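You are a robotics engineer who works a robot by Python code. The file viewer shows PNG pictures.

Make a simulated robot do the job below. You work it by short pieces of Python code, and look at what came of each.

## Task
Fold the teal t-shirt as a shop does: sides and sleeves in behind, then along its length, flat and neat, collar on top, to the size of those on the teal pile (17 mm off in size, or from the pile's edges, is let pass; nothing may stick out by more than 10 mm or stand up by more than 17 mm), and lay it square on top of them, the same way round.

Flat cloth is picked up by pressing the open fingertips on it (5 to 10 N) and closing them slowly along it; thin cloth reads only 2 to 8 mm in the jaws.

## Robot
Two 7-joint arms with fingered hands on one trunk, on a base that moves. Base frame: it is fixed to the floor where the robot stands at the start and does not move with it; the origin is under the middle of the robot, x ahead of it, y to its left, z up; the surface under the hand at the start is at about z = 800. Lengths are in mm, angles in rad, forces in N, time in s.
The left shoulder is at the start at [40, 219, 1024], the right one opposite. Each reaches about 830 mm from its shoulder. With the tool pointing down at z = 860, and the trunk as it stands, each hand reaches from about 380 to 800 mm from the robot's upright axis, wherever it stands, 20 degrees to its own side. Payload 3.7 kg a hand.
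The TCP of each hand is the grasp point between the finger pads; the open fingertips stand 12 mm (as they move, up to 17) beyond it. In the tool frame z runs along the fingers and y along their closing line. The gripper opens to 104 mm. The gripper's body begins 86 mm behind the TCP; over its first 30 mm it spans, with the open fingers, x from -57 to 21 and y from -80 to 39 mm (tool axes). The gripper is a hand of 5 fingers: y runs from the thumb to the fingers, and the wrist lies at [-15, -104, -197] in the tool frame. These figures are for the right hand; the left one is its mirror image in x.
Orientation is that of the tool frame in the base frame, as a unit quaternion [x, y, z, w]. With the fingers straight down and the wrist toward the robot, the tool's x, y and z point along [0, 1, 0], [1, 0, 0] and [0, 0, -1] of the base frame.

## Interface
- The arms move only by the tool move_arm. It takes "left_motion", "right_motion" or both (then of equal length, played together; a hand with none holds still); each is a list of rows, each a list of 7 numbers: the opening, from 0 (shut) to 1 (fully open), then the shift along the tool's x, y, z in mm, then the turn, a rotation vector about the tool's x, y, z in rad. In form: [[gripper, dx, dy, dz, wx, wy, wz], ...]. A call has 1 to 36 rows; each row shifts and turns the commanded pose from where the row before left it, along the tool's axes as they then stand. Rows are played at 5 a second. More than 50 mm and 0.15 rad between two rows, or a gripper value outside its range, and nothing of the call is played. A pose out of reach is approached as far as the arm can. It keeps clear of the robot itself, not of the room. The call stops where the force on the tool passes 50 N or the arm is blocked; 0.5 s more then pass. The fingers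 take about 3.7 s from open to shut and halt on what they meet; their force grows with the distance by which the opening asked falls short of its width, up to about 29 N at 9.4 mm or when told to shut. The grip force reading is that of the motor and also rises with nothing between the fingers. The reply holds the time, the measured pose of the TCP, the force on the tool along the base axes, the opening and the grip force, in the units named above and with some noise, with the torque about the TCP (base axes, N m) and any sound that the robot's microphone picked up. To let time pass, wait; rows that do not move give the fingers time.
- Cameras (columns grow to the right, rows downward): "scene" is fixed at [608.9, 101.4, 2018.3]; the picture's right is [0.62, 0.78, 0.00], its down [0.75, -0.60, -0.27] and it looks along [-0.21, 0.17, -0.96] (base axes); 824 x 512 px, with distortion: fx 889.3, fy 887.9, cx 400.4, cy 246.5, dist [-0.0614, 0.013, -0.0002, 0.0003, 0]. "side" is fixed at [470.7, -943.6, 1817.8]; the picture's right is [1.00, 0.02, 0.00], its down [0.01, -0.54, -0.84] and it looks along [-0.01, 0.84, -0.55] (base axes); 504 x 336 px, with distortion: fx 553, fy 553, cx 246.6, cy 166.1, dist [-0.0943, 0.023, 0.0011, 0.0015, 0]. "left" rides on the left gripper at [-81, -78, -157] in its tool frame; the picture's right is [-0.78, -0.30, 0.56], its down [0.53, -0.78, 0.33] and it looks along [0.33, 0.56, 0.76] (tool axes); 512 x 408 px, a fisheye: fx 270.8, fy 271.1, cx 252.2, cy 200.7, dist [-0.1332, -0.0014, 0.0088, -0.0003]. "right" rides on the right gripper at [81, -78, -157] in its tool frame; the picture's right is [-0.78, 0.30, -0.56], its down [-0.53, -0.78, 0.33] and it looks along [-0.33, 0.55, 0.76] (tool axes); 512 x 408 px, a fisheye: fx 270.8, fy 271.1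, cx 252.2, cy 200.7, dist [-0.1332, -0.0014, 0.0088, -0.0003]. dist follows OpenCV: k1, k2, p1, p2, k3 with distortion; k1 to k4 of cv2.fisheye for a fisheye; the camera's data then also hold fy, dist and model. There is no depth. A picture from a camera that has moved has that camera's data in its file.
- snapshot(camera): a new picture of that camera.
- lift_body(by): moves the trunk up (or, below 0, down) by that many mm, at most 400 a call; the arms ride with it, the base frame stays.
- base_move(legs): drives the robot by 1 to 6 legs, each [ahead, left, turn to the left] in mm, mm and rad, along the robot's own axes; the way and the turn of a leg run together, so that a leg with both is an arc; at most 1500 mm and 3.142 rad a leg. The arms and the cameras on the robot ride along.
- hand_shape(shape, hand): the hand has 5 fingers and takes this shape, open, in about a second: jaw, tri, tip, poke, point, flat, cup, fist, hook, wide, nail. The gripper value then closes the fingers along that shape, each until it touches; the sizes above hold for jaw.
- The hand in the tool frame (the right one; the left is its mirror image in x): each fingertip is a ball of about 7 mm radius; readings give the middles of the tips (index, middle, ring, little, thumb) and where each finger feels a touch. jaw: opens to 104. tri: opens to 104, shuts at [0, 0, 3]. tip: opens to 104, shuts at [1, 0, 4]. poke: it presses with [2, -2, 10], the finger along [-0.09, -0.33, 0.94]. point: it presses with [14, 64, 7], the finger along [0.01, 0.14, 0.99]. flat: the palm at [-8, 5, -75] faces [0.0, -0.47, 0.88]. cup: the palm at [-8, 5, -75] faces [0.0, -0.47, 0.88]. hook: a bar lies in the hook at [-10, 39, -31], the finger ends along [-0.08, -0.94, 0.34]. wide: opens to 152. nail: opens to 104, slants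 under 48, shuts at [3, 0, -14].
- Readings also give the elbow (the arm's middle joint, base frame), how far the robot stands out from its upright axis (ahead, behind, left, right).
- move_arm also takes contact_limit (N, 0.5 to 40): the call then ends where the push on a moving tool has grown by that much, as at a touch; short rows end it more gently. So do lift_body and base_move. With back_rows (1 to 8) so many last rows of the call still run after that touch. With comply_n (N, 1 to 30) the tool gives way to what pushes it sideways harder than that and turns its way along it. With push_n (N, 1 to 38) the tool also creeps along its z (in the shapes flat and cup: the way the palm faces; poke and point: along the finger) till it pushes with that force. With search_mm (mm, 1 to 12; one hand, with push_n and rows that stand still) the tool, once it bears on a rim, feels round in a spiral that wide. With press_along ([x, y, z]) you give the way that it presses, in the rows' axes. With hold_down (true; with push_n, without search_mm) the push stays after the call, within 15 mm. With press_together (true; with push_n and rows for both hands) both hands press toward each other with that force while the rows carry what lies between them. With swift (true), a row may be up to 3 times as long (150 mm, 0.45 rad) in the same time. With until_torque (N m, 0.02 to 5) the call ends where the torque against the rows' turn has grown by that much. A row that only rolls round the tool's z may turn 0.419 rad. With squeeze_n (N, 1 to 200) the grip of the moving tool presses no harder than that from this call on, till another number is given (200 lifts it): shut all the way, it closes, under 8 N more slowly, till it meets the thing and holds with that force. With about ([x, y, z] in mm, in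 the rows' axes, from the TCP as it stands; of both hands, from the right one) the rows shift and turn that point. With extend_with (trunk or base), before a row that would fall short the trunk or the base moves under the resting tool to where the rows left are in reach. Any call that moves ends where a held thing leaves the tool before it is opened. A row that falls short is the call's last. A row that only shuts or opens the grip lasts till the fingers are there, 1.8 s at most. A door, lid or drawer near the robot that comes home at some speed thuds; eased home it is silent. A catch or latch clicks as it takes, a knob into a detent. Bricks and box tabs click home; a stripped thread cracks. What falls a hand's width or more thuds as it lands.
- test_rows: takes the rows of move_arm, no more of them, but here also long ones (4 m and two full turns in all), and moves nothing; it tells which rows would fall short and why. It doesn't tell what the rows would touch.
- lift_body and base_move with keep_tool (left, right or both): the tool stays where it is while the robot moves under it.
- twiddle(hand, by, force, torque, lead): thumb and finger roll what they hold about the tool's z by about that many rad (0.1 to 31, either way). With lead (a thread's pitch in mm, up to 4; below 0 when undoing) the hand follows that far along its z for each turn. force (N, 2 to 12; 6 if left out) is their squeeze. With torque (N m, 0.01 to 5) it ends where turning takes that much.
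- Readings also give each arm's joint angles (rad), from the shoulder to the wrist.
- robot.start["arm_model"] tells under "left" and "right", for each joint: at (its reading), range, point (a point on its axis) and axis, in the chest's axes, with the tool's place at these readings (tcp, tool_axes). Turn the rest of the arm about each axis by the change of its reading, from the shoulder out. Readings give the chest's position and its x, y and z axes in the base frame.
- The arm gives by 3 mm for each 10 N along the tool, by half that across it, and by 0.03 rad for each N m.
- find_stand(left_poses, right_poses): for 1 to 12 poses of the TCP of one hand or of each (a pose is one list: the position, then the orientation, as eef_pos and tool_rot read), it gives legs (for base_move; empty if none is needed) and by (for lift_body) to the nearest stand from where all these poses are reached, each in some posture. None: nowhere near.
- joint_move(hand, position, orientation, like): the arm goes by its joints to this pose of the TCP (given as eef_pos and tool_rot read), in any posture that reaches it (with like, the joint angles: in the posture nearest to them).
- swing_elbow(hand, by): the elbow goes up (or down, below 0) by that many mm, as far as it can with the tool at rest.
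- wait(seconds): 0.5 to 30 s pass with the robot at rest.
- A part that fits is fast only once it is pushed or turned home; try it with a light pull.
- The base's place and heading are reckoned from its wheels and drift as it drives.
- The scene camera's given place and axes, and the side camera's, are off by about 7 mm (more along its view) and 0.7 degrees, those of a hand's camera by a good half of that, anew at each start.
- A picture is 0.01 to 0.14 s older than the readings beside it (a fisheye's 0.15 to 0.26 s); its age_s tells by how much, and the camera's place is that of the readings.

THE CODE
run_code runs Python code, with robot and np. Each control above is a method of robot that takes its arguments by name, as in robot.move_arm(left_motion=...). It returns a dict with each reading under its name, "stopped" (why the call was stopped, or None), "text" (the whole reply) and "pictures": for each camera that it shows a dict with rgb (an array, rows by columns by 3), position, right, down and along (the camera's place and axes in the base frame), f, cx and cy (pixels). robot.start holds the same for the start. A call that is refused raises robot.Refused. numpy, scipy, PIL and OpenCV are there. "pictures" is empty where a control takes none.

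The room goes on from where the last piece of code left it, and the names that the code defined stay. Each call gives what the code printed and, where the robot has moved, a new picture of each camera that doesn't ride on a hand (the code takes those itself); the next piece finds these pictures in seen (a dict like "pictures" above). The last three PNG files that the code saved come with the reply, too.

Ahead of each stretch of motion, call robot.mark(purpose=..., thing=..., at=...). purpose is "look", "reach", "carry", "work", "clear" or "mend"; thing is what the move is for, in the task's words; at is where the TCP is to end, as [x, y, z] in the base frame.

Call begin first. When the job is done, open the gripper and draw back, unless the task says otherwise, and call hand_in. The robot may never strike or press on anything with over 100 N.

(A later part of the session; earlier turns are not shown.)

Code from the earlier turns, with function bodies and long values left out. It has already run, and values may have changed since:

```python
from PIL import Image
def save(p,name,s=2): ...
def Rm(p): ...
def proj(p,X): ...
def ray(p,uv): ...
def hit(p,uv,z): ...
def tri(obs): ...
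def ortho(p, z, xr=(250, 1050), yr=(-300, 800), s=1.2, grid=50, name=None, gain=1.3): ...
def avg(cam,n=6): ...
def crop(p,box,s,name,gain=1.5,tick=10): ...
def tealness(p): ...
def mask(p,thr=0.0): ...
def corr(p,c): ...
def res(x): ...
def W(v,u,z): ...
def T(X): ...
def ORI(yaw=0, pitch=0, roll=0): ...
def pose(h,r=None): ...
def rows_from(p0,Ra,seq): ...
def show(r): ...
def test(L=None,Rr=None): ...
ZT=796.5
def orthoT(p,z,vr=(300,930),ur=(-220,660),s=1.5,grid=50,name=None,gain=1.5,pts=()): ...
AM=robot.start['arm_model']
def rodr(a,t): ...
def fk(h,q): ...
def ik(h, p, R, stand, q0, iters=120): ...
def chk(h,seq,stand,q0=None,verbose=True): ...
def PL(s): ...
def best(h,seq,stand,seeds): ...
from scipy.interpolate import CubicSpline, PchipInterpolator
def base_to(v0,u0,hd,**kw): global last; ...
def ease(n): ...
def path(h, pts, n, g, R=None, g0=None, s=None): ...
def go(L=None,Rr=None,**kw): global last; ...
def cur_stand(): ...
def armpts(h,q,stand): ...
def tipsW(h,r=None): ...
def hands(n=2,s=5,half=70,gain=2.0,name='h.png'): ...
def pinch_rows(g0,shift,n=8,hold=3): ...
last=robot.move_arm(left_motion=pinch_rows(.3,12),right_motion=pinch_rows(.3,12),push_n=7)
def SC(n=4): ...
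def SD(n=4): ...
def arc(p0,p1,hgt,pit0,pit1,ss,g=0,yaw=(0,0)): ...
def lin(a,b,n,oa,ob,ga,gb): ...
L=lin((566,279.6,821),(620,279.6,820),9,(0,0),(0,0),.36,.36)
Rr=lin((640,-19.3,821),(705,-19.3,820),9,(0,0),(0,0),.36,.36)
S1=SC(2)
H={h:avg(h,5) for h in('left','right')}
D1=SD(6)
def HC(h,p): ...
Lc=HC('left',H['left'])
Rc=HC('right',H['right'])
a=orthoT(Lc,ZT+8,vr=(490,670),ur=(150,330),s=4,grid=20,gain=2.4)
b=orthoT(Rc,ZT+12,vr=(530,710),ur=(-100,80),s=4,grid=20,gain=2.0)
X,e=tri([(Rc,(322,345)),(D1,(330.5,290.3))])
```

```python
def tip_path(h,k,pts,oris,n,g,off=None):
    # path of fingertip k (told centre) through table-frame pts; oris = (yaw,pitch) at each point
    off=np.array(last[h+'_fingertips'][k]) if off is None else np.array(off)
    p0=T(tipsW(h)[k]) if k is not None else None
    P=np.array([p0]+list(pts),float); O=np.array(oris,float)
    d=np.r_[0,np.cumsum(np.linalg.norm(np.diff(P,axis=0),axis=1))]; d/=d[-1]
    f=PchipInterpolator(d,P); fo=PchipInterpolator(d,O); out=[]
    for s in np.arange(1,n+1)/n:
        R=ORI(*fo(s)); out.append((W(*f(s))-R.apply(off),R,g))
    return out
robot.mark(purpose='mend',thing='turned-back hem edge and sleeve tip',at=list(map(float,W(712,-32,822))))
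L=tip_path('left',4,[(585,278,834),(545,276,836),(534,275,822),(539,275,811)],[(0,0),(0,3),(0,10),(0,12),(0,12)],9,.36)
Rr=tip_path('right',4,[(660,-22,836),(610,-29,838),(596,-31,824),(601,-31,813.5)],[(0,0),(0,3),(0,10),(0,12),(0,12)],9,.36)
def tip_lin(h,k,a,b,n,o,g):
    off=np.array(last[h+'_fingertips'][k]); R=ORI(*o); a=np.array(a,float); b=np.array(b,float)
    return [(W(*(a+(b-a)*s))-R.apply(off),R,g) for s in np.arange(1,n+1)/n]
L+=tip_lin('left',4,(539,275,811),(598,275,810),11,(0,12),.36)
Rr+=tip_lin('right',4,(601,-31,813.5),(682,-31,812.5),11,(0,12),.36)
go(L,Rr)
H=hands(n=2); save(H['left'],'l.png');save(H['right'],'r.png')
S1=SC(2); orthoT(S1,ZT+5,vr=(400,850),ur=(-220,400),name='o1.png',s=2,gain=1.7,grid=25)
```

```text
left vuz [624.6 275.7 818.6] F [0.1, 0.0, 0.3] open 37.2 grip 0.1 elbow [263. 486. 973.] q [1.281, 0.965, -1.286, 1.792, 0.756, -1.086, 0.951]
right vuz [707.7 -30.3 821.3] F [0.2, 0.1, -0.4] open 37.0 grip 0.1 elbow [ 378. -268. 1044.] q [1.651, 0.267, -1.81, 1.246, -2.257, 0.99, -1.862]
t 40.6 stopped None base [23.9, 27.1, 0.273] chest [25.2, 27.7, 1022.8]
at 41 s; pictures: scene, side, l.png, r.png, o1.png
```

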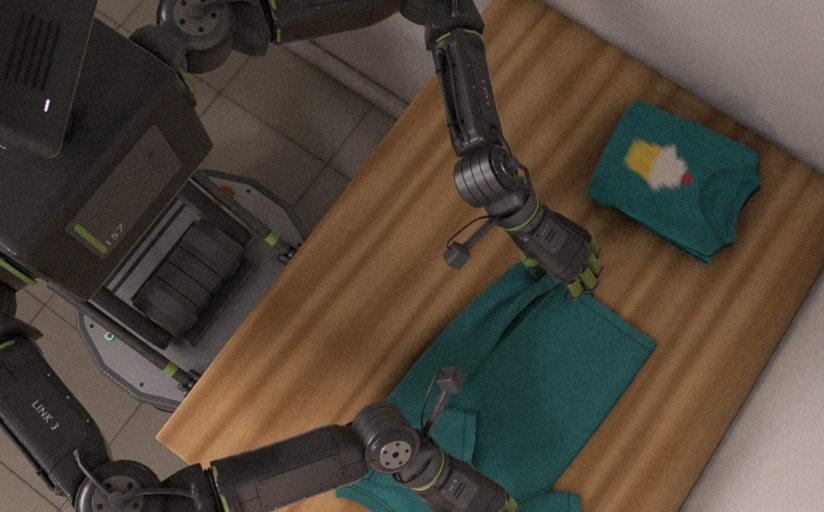

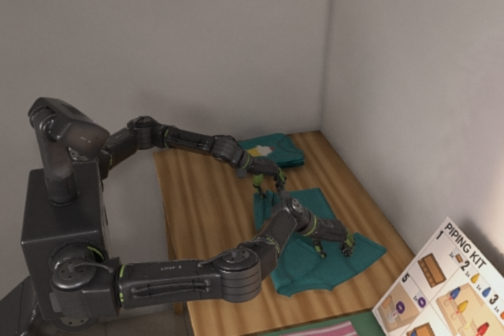

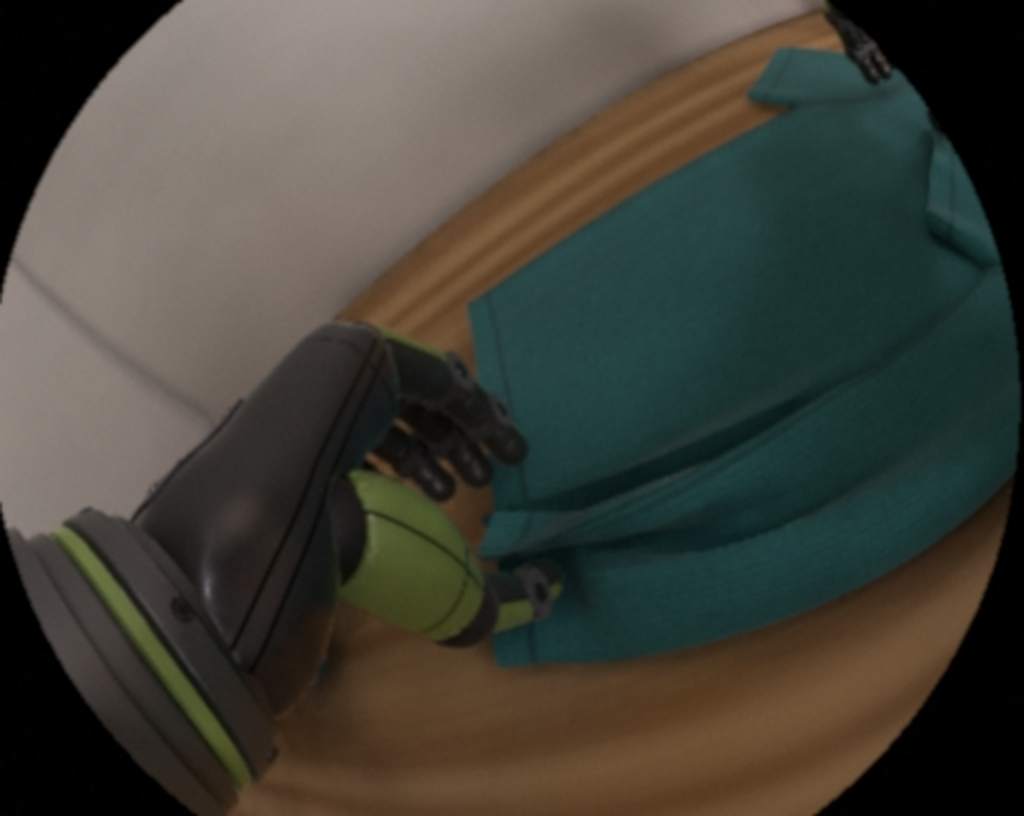

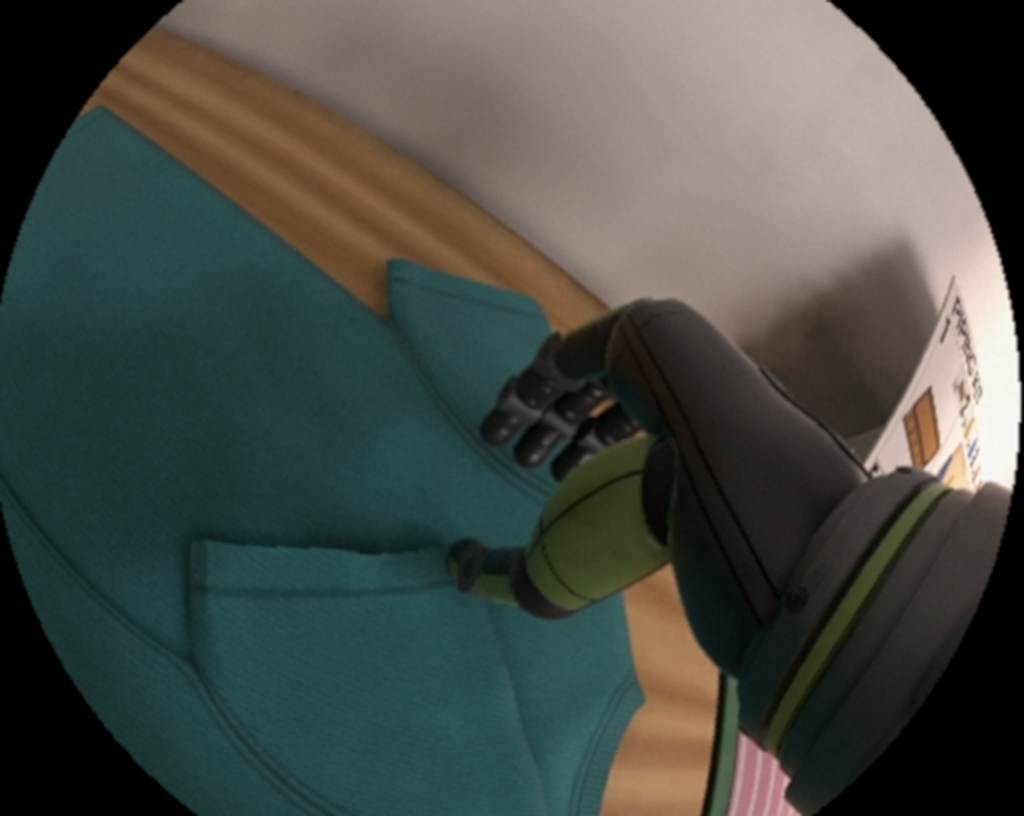

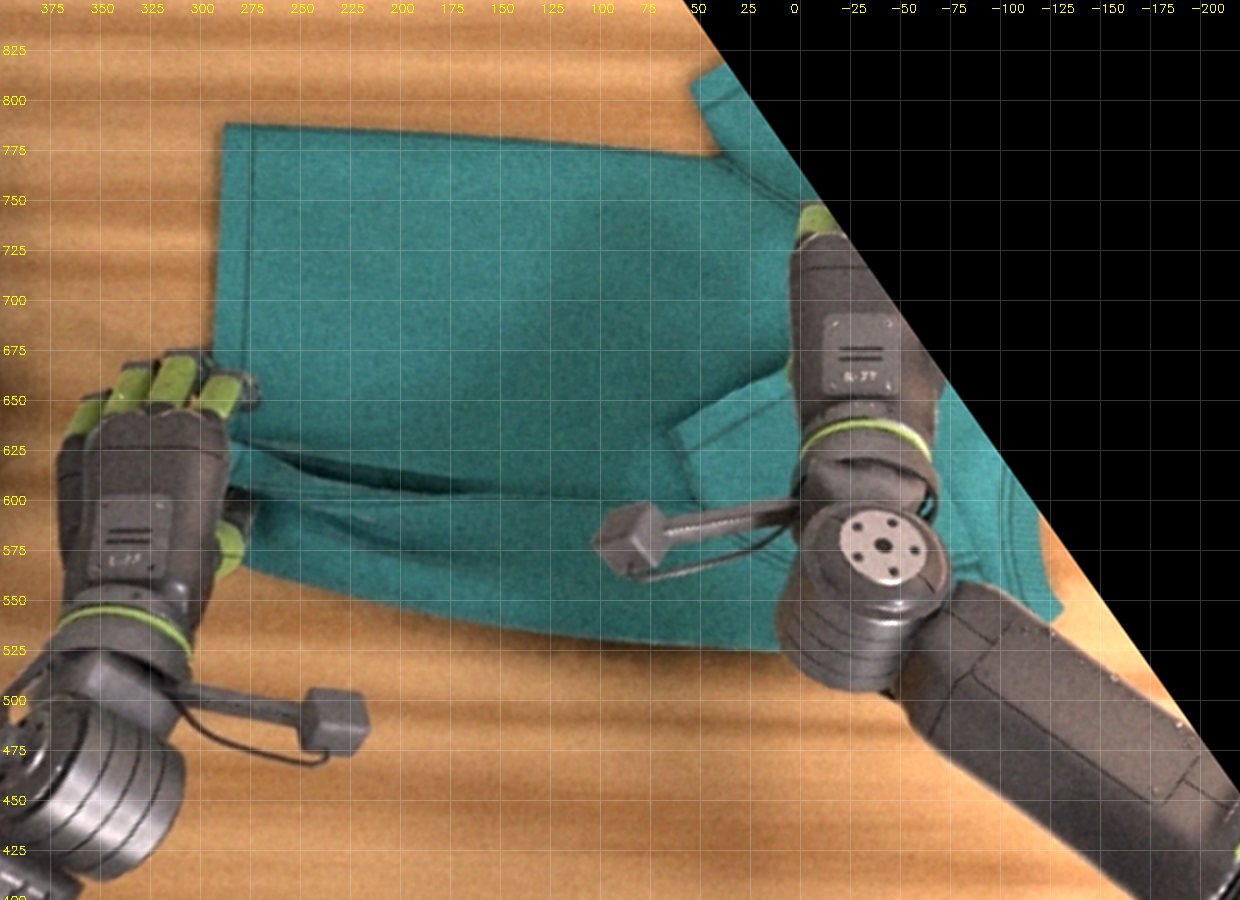

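```python
robot.mark(purpose='mend',thing='hem end of the teal t-shirt, dragged forward',at=list(map(float,W(566,276,818))))
L=tip_lin('left',4,(598,275,810),(541,277,809.5),11,(0,12),.36)
Rr=path('right',[W(712,-30,875)],11,.36,ORI(0,8))
go(L,Rr)
H=hands(n=2); save(H['left'],'l.png');save(H['right'],'r.png')
S1=SC(2); orthoT(S1,ZT+5,vr=(400,850),ur=(-220,400),name='o1.png',s=2,gain=1.7,grid=25)
```

```text
left vuz [566.  277.7 818. ] F [0.7, -0.2, 1.2] open 37.2 grip 0.0 elbow [226. 511. 979.] q [1.253, 1.108, -1.297, 2.033, 0.719, -1.126, 1.068]
right vuz [711.7 -30.7 875.1] F [0.4, -0.2, -0.4] open 37.0 grip 0.0 elbow [ 376. -259. 1069.] q [1.731, 0.239, -1.74, 1.141, -2.046, 1.056, -2.061]
t 43.1 stopped None base [23.9, 27.1, 0.273] chest [24.8, 27.7, 1022.3]
at 43 s; pictures: scene, side, l.png, r.png, o1.png
```

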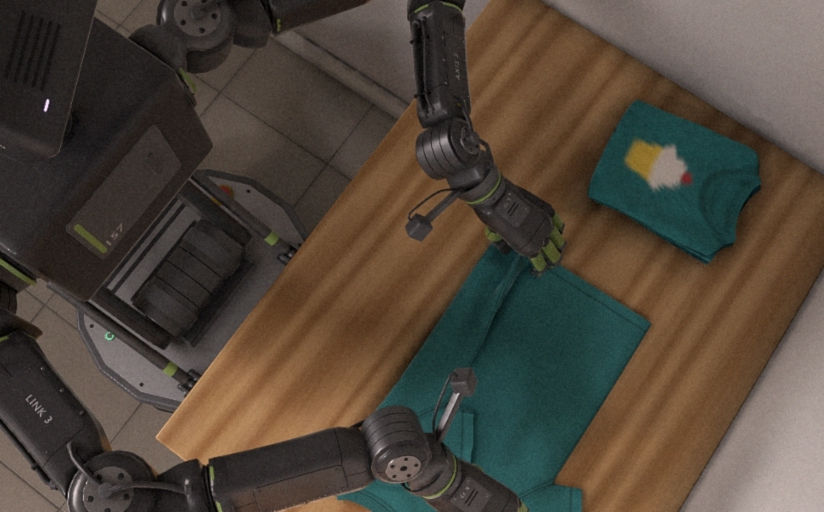

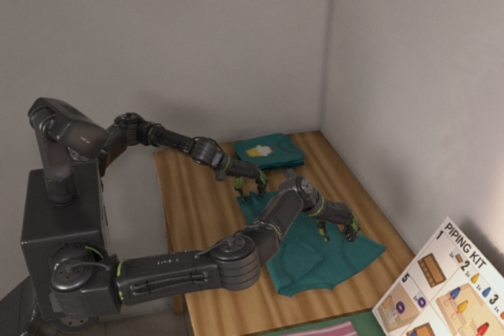

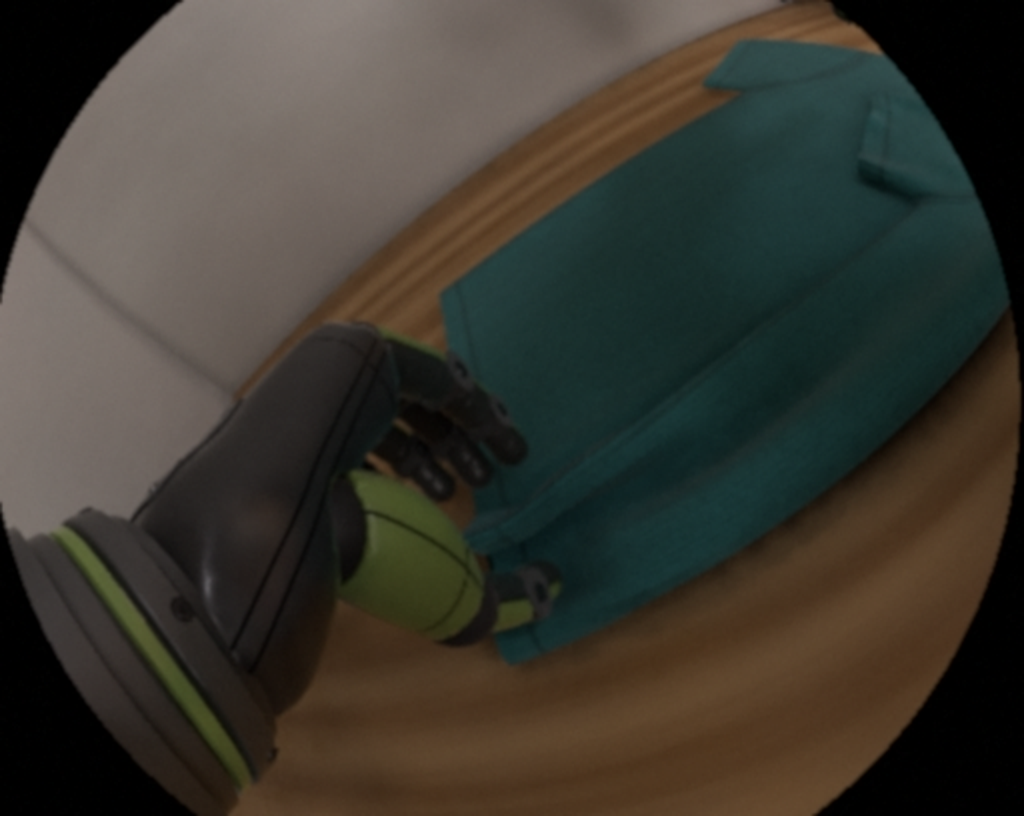

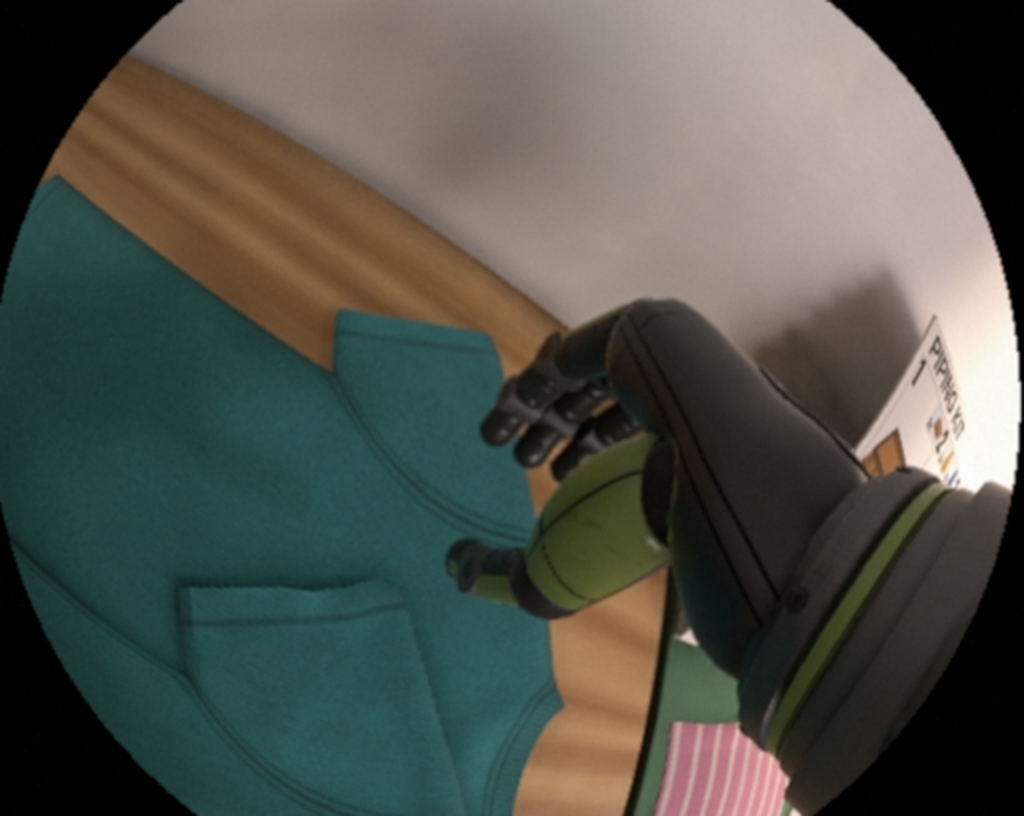

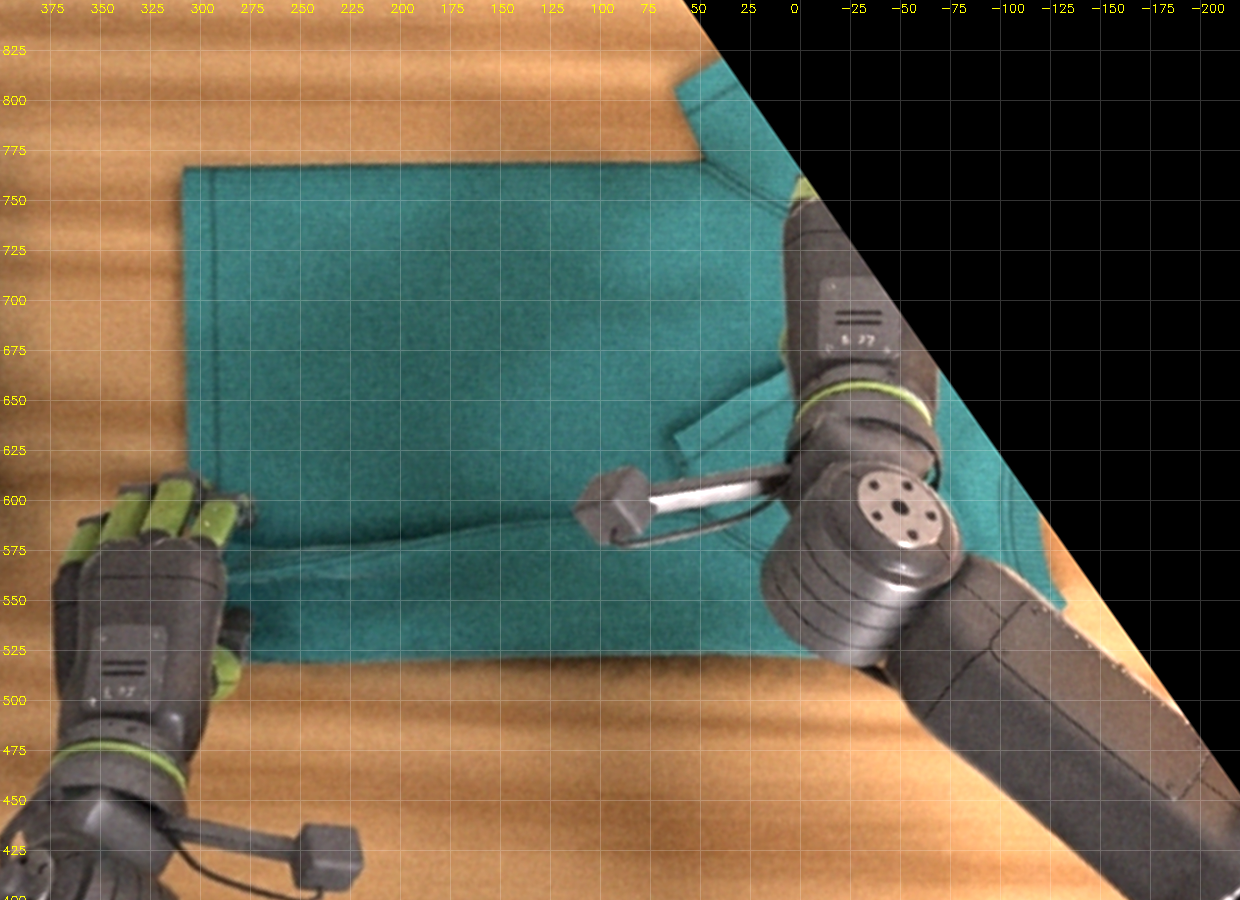

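```python
robot.mark(purpose='mend',thing='upright hem edge of the near flap',at=list(map(float,W(625,276,824))))
L=tip_lin('left',4,(541,277,809.5),(541,277,816.5),2,(0,12),.36)+tip_lin('left',4,(541,277,816.5),(575,275,816),6,(0,12),.36)+tip_lin('left',4,(575,275,816),(600,275,814),5,(0,12),.36)
go(L,None)
H=hands(n=2); save(H['left'],'l.png')
S1=SC(2); orthoT(S1,ZT+5,vr=(400,850),ur=(-220,400),name='o1.png',s=2,gain=1.7,grid=25)
```

```text
left vuz [626.3 276.3 822.1] F [0.2, -0.5, 0.1] open 37.2 grip 0.1 elbow [262. 487. 973.] q [1.283, 0.97, -1.281, 1.789, 0.761, -1.073, 0.941]
right vuz [711.7 -30.7 874.7] F [0.4, -0.1, -0.4] open 37.0 grip 0.0 elbow [ 376. -260. 1070.] q [1.731, 0.241, -1.742, 1.145, -2.047, 1.056, -2.059]
t 46.2 stopped None base [23.9, 27.1, 0.273] chest [25.2, 27.7, 1022.3]
at 46 s; pictures: scene, side, h.png, l.png, o1.png
```

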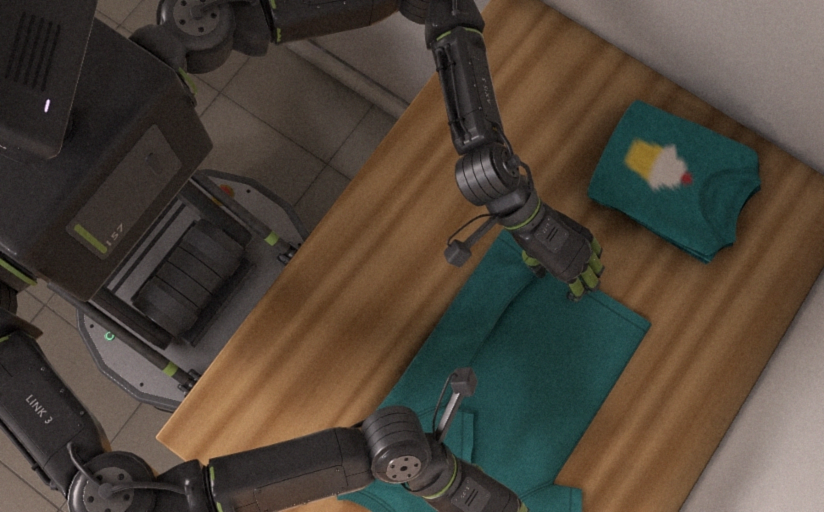

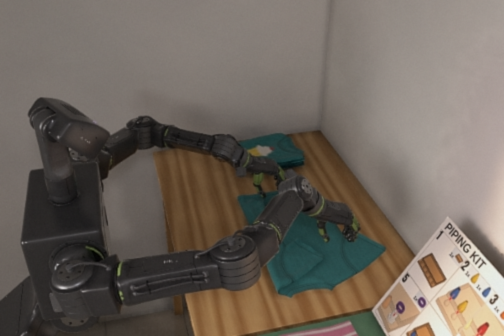

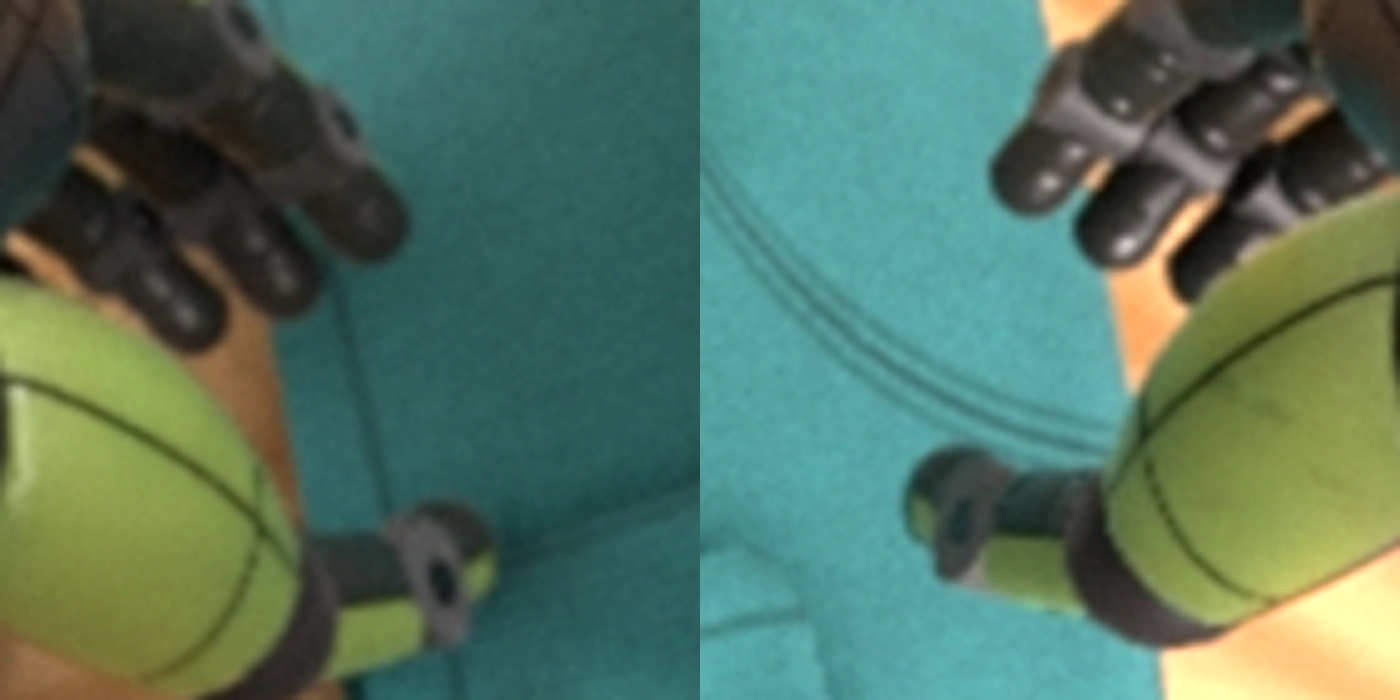

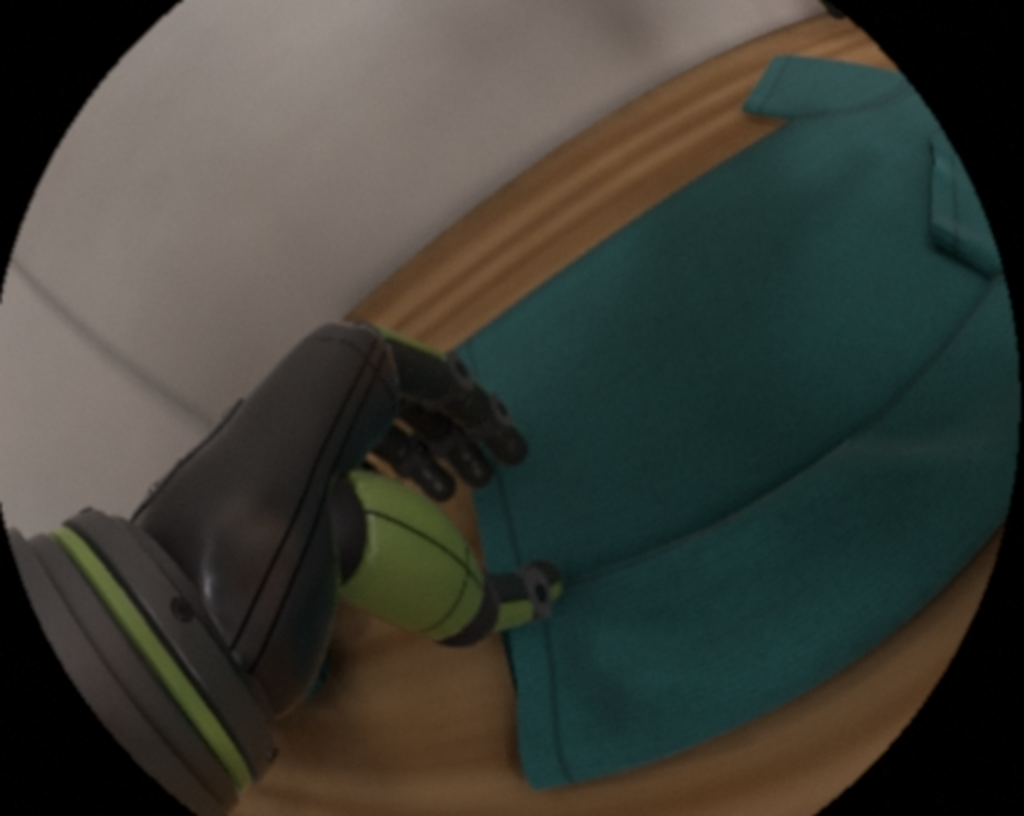

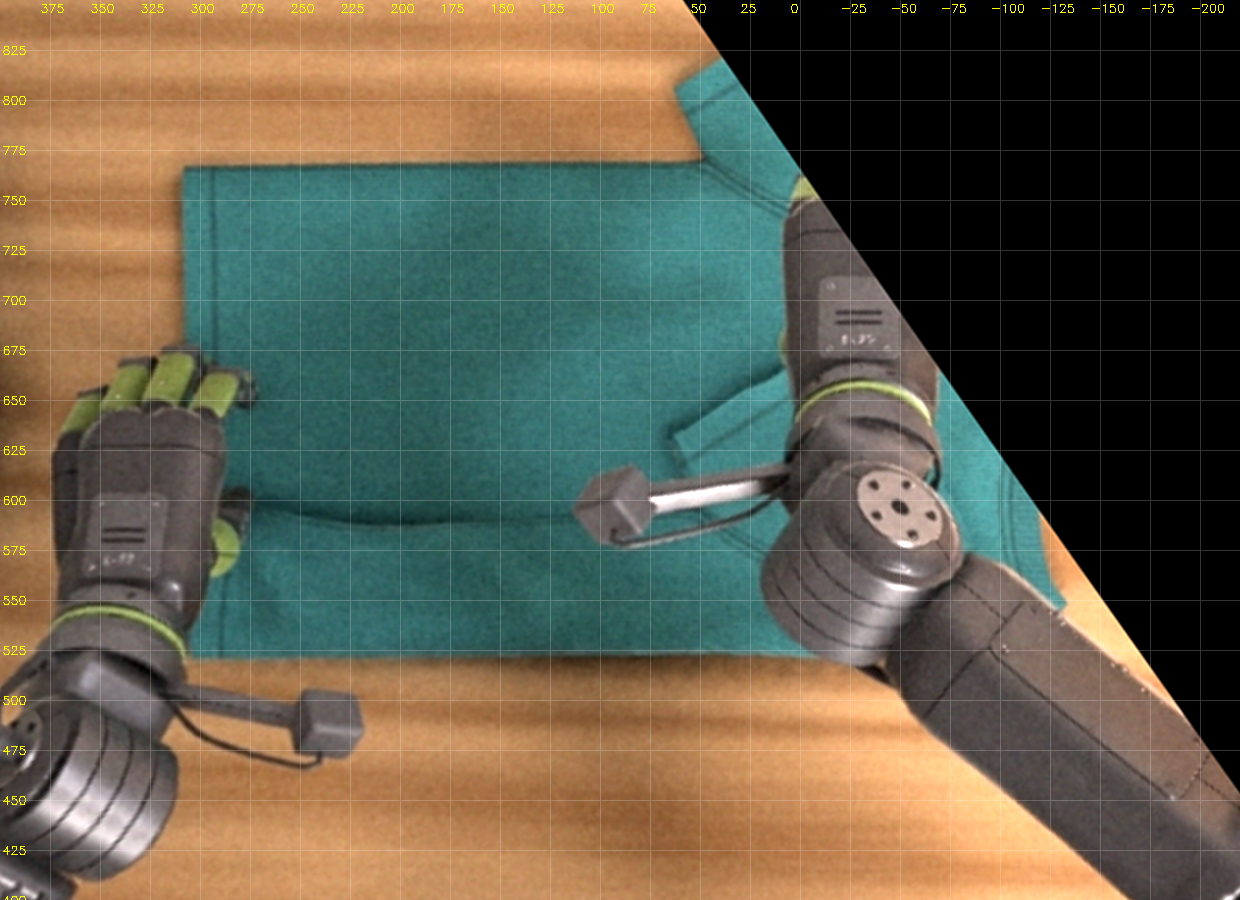

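```python
for z in (700,750,800,850,900): print(z,np.round(T(hit(S1,[(211,146),(87,301),(196,172),(103,300)],z))).tolist())
for z in (200,300,400,500): print(z,np.round(T(hit(S1,[(273,241),(182,378)],z))).tolist())
crop(S1,(30,60,330,420),3,'s.png',2.5,tick=20)
farL=[(W(748,283,840),ORI()),(W(748,283,810),ORI()),(W(700,283,850),ORI(0,15)),(W(660,283,820),ORI(0,25)),(W(590,283,820),ORI(0,-12))]
farR=[(W(830,-20,840),ORI()),(W(830,-20,810),ORI()),(W(700,-20,900),ORI(0,15)),(W(585,-20,825),ORI(0,25)),(W(515,-20,825),ORI(0,-12))]
cL=[(W(655,280,850),ORI(-90)),(W(655,280,815),ORI(-90)),(W(655,90,980),ORI(-90,0)),(W(655,-80,830),ORI(-90,0)),(W(655,-160,830),ORI(-90,12))]
cR=[(W(558,280,850),ORI(90)),(W(558,280,815),ORI(90)),(W(558,90,980),ORI(90,0)),(W(558,-80,830),ORI(90,10)),(W(558,-160,830),ORI(90,-12))]
sL=[last['left_joint angles']];sR=[last['right_joint angles']]
for v0 in (95,115,130):
  for u0 in (30,60,90):
    for hd in (0,):
        stand=(v0,u0,hd,1023)
        print(stand,best('left',farL,stand,sL),best('right',farR,stand,sR),best('left',cL,stand,sL),best('right',cR,stand,sR))
```

```text
700 [[57.0, 184.0, 700.0], [59.0, -124.0, 700.0], [65.0, 136.0, 700.0], [78.0, -108.0, 700.0]]
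750 [[79.0, 174.0, 750.0], [80.0, -122.0, 750.0], [86.0, 128.0, 750.0], [98.0, -107.0, 750.0]]
800 [[100.0, 164.0, 800.0], [101.0, -120.0, 800.0], [107.0, 120.0, 800.0], [119.0, -106.0, 800.0]]
850 [[121.0, 155.0, 850.0], [122.0, -118.0, 850.0], [128.0, 112.0, 850.0], [139.0, -105.0, 850.0]]
900 [[142.0, 145.0, 900.0], [143.0, -116.0, 900.0], [149.0, 104.0, 900.0], [159.0, -103.0, 900.0]]
200 [[91.0, 188.0, 200.0], [114.0, -152.0, 200.0]]
300 [[119.0, 173.0, 300.0], [142.0, -148.0, 300.0]]
400 [[148.0, 159.0, 400.0], [169.0, -144.0, 400.0]]
500 [[177.0, 145.0, 500.0], [197.0, -140.0, 500.0]]
(95, 30, 0, 1023) [(0, 518)] [(0, -112)] [(0, 441)] [(193, -146)]
(95, 60, 0, 1023) [(0, 535)] [(0, -140)] [(2, 464)] [(209, -129)]
(95, 90, 0, 1023) [(0, 548)] [(0, -141)] [(22, 484)] [(227, -136)]
(115, 30, 0, 1023) [(0, 525)] [(0, -182)] [(0, 460)] [(188, -149)]
(115, 60, 0, 1023) [(0, 542)] [(0, -181)] [(0, 482)] [(200, -135)]
(115, 90, 0, 1023) [(0, 555)] [(0, -176)] [(5, 502)] [(219, -136)]
(130, 30, 0, 1023) [(0, 530)] [(0, -204)] [(0, 471)] [(175, -141)]
(130, 60, 0, 1023) [(0, 546)] [(0, -201)] [(0, 493)] [(193, -138)]
(130, 90, 0, 1023) [(0, 560)] [(0, -195)] [(0, 513)] [(214, -130)]
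at 46 s; pictures: s.png
```

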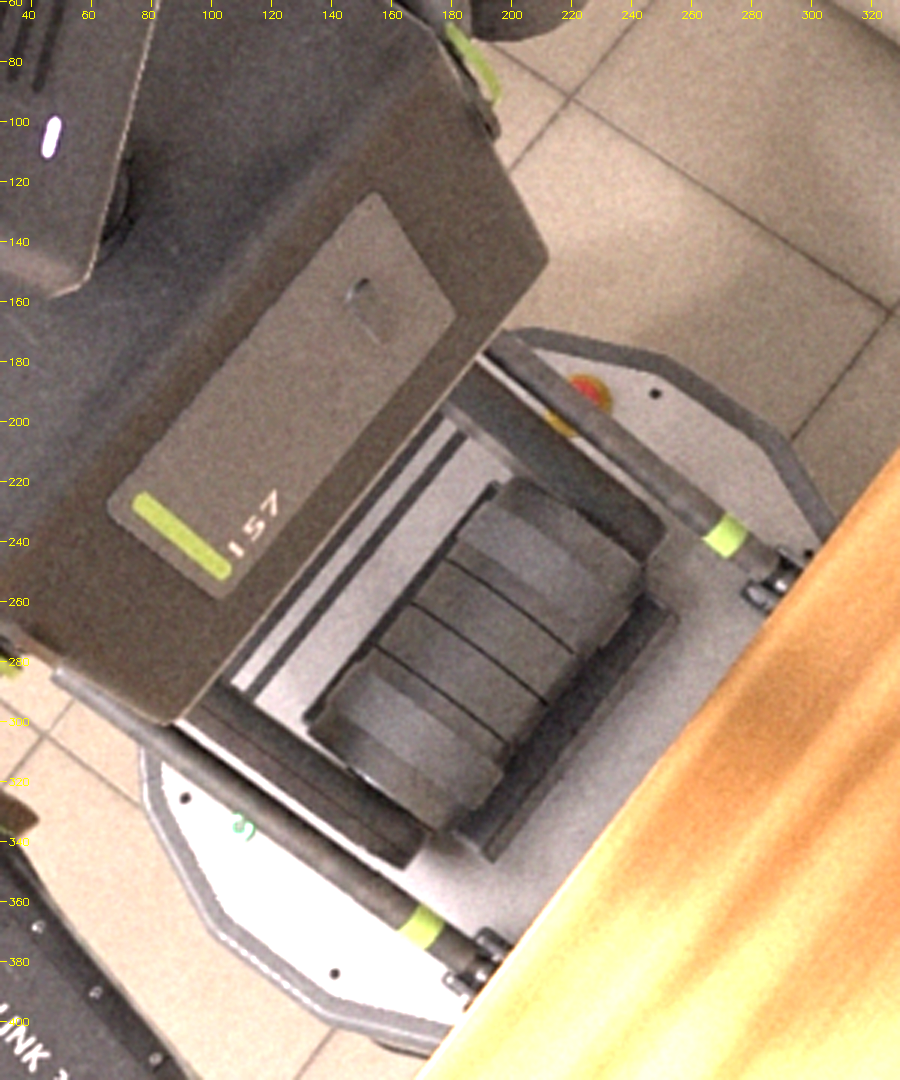

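```python
rng=np.random.default_rng(0)
def allik(h,p,R,stand,n=24):
    lo,hi=np.array(AM[h]['range']).T; out=[]
    for i in range(n):
        s=np.r_[rng.uniform(1.2,2.0),rng.uniform(0.2,1.0),rng.uniform(-2.0,-0.6),rng.uniform(1,2),rng.uniform(lo[4:],hi[4:])]
        q,ep,er,el,wr=ik(h,p,R,stand,s,iters=80)
        if ep+300*er<2: out.append((q,el))
    return out
stand=(125,80,0,1023)
for q,el in allik('right',*cR[0],stand): print(np.round(q,2),np.round(el),best('right',cR,stand,[q]))
print()
chk('right',cR,stand);chk('left',cL,stand)
```

```text
[ 2.23 -0.36 -2.49  1.26  0.36  0.6   1.92] [ 405.  -18. 1190.] [(0, -18)]
[ 1.44 -0.08 -1.3   1.26 -1.61  1.17  2.85] [477. -95. 987.] [(0, -95)]
[ 1.12 -0.26 -0.82  1.25 -2.1   1.54  2.74] [443. -45. 904.] [(0, -45)]
[ 2.23 -0.36 -2.49  1.25 -2.78 -0.6  -1.22] [ 405.  -18. 1190.] [(209, -18)]
[ 2.06 -0.2  -2.2   1.25  2.82 -0.6  -0.79] [ 441.  -62. 1158.] [(0, -58)]
[ 1.83 -0.09 -1.85  1.25  2.17 -0.77 -0.43] [ 470.  -95. 1097.] [(0, -92)]
[ 2.14 -0.27 -2.33  1.25 -0.02  0.58  2.17] [ 426.  -44. 1175.] [(0, -41)]
[ 1.37 -0.11 -1.2   1.25 -1.71  1.25  2.84] [473. -89. 968.] [(0, -89)]
[ 1.35 -0.12 -1.17  1.25  1.4  -1.27 -0.3 ] [471. -86. 961.] [(0, -86)]
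[ 1.02 -0.36 -0.65  1.25  0.84 -1.66 -0.49] [423. -18. 885.] [(0, -18)]
[ 1.36 -0.11 -1.19  1.25  1.42 -1.26 -0.3 ] [472. -87. 965.] [(0, -87)]
[ 1.1  -0.28 -0.79  1.25  1.01 -1.56 -0.41] [440. -41. 900.] [(0, -41)]
[ 2.19 -0.31 -2.41  1.26  0.18  0.58  2.03] [ 415.  -31. 1184.] [(0, -28)]
[ 1.39 -0.1  -1.23  1.25  1.46 -1.23 -0.29] [474. -90. 973.] [(0, -90)]
[ 2.23 -0.36 -2.49  1.25  0.35  0.6   1.93] [ 406.  -19. 1190.] [(0, -18)]

right [558. 280. 850.] err 59.6 0.338 elb [ 468. -147. 1117.] q [ 1.69  0.12 -1.64  1.5  -1.66  0.84 -2.96]
right [558. 280. 815.] err 41.3 0.289 elb [ 474. -136. 1094.] q [ 1.61  0.07 -1.64  1.52 -1.76  0.82 -2.96]
right [558.  90. 980.] err 35.8 0.41 elb [ 449. -281. 1005.] q [ 1.29  0.38 -0.71  1.82 -1.61  1.67 -2.96]
right [558. -80. 830.] err 78.0 0.326 elb [ 362. -360. 1142.] q [ 2.19  0.8  -2.53  2.22 -1.93  0.12 -2.96]
right [ 558. -160.  830.] err 93.6 0.383 elb [ 358. -347. 1169.] q [ 2.29  0.73 -2.53  2.28 -1.86  0.57 -2.96]
left [655. 280. 850.] err 0.0 0.0 elb [406. 502. 999.] q [ 1.44  0.76 -1.26  1.28  1.98 -1.43 -1.07]
left [655. 280. 815.] err 0.0 0.0 elb [403. 503. 984.] q [ 1.38  0.77 -1.28  1.28  1.97 -1.38 -1.11]
left [655.  90. 980.] err 0.0 0.0 elb [ 468.  379. 1072.] q [ 1.71  0.32 -1.26  1.12  1.97 -1.45 -0.7 ]
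left [655. -80. 830.] err 0.0 0.0 elb [ 477.  245. 1006.] q [ 1.5  -0.1  -1.4   0.83  1.81 -1.15 -0.72]
left [ 655. -160.  830.] err 0.1 0.0 elb [461. 189. 990.] q [ 1.44 -0.28 -1.3   0.59  1.87 -1.02 -0.89]
at 46 s; pictures: none, as the robot has not moved
```

```python
robot.mark(purpose='reach',thing='far hem corner and far sleeve of the teal t-shirt',at=list(map(float,W(748,283,830))))
g=0.22
go(path('left',[W(645,262,865)],5,g,ORI(0,4)),path('right',[W(715,-55,878)],5,g,ORI(0,4)))
base_to(120,75,0); show(last)
go(path('left',[W(747,283,830)],6,g,ORI()),path('right',[W(829,-19,832)],6,g,ORI()))
H={h:avg(h,3) for h in('left','right')}
def land(H,zs=ZT+3,name='h.png',half=70,s=4):
    out=[]
    for h in('left','right'):
        if h not in H: continue
        p=HC(h,H[h]); tw=T(tipsW(h)); c=tw[[0,4]].mean(0)
        out.append(orthoT(p,zs,vr=(round(c[0])-90,round(c[0])+90),ur=(round(c[1])-90,round(c[1])+90),s=s,grid=20,gain=2.2,pts=tw[:,:2]))
        print(h,np.round(tw,1).tolist())
    Image.fromarray(np.hstack(out)).save(name)
land(H); save(H['left'],'l.png');save(H['right'],'r.png')
```

```text
left vuz [644.5 261.2 865. ] F [-0.4, 0.0, 0.0] open 22.4 grip 0.1 elbow [ 301.  456. 1001.] q [1.449, 0.827, -1.281, 1.588, 0.997, -1.248, 0.777]
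right vuz [715.7 -54.7 877.6] F [0.2, 0.3, -0.3] open 21.8 grip 0.0 elbow [ 376. -265. 1070.] q [1.733, 0.257, -1.717, 1.07, -1.944, 1.079, -2.199]
t 47.6 stopped None base [23.9, 27.1, 0.273] chest [25.6, 27.6, 1022.4]
left vuz [729.8 324.8 864.6] F [0.1, -0.5, 0.2] open 22.2 grip 0.1 elbow [ 384.  515. 1001.] q [1.447, 0.827, -1.281, 1.592, 0.995, -1.248, 0.78]
right vuz [805.    9.4 878.4] F [0.2, -0.3, -0.2] open 22.4 grip 0.0 elbow [ 468. -205. 1071.] q [1.733, 0.258, -1.717, 1.073, -1.946, 1.079, -2.197]
t 49.3 stopped None base [90.7, 101.5, 0.291] chest [94.8, 106.0, 1022.5]
left vuz [747.2 282.6 829.8] F [-0.1, -0.1, 0.4] open 22.2 grip 0.1 elbow [413. 479. 988.] q [1.415, 0.679, -1.306, 1.456, 0.981, -1.246, 0.787]
right vuz [828.9 -18.9 831.6] F [0.2, -0.1, -0.3] open 22.4 grip 0.0 elbow [ 473. -192. 1041.] q [1.637, 0.215, -1.702, 0.843, -1.868, 1.016, -2.386]
t 50.9 stopped None base [90.6, 101.4, 0.291] chest [95.2, 105.9, 1022.5]
left [[765.4, 276.3, 826.1], [765.5, 293.9, 826.6], [765.9, 310.6, 829.4], [767.8, 324.8, 840.8], [728.4, 282.8, 825.9]]
right [[848.1, -13.5, 826.9], [847.4, -29.9, 828.0], [848.4, -45.9, 830.4], [849.3, -62.4, 843.4], [809.2, -19.6, 828.3]]
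at 51 s; pictures: scene, side, h.png, l.png, r.png
```

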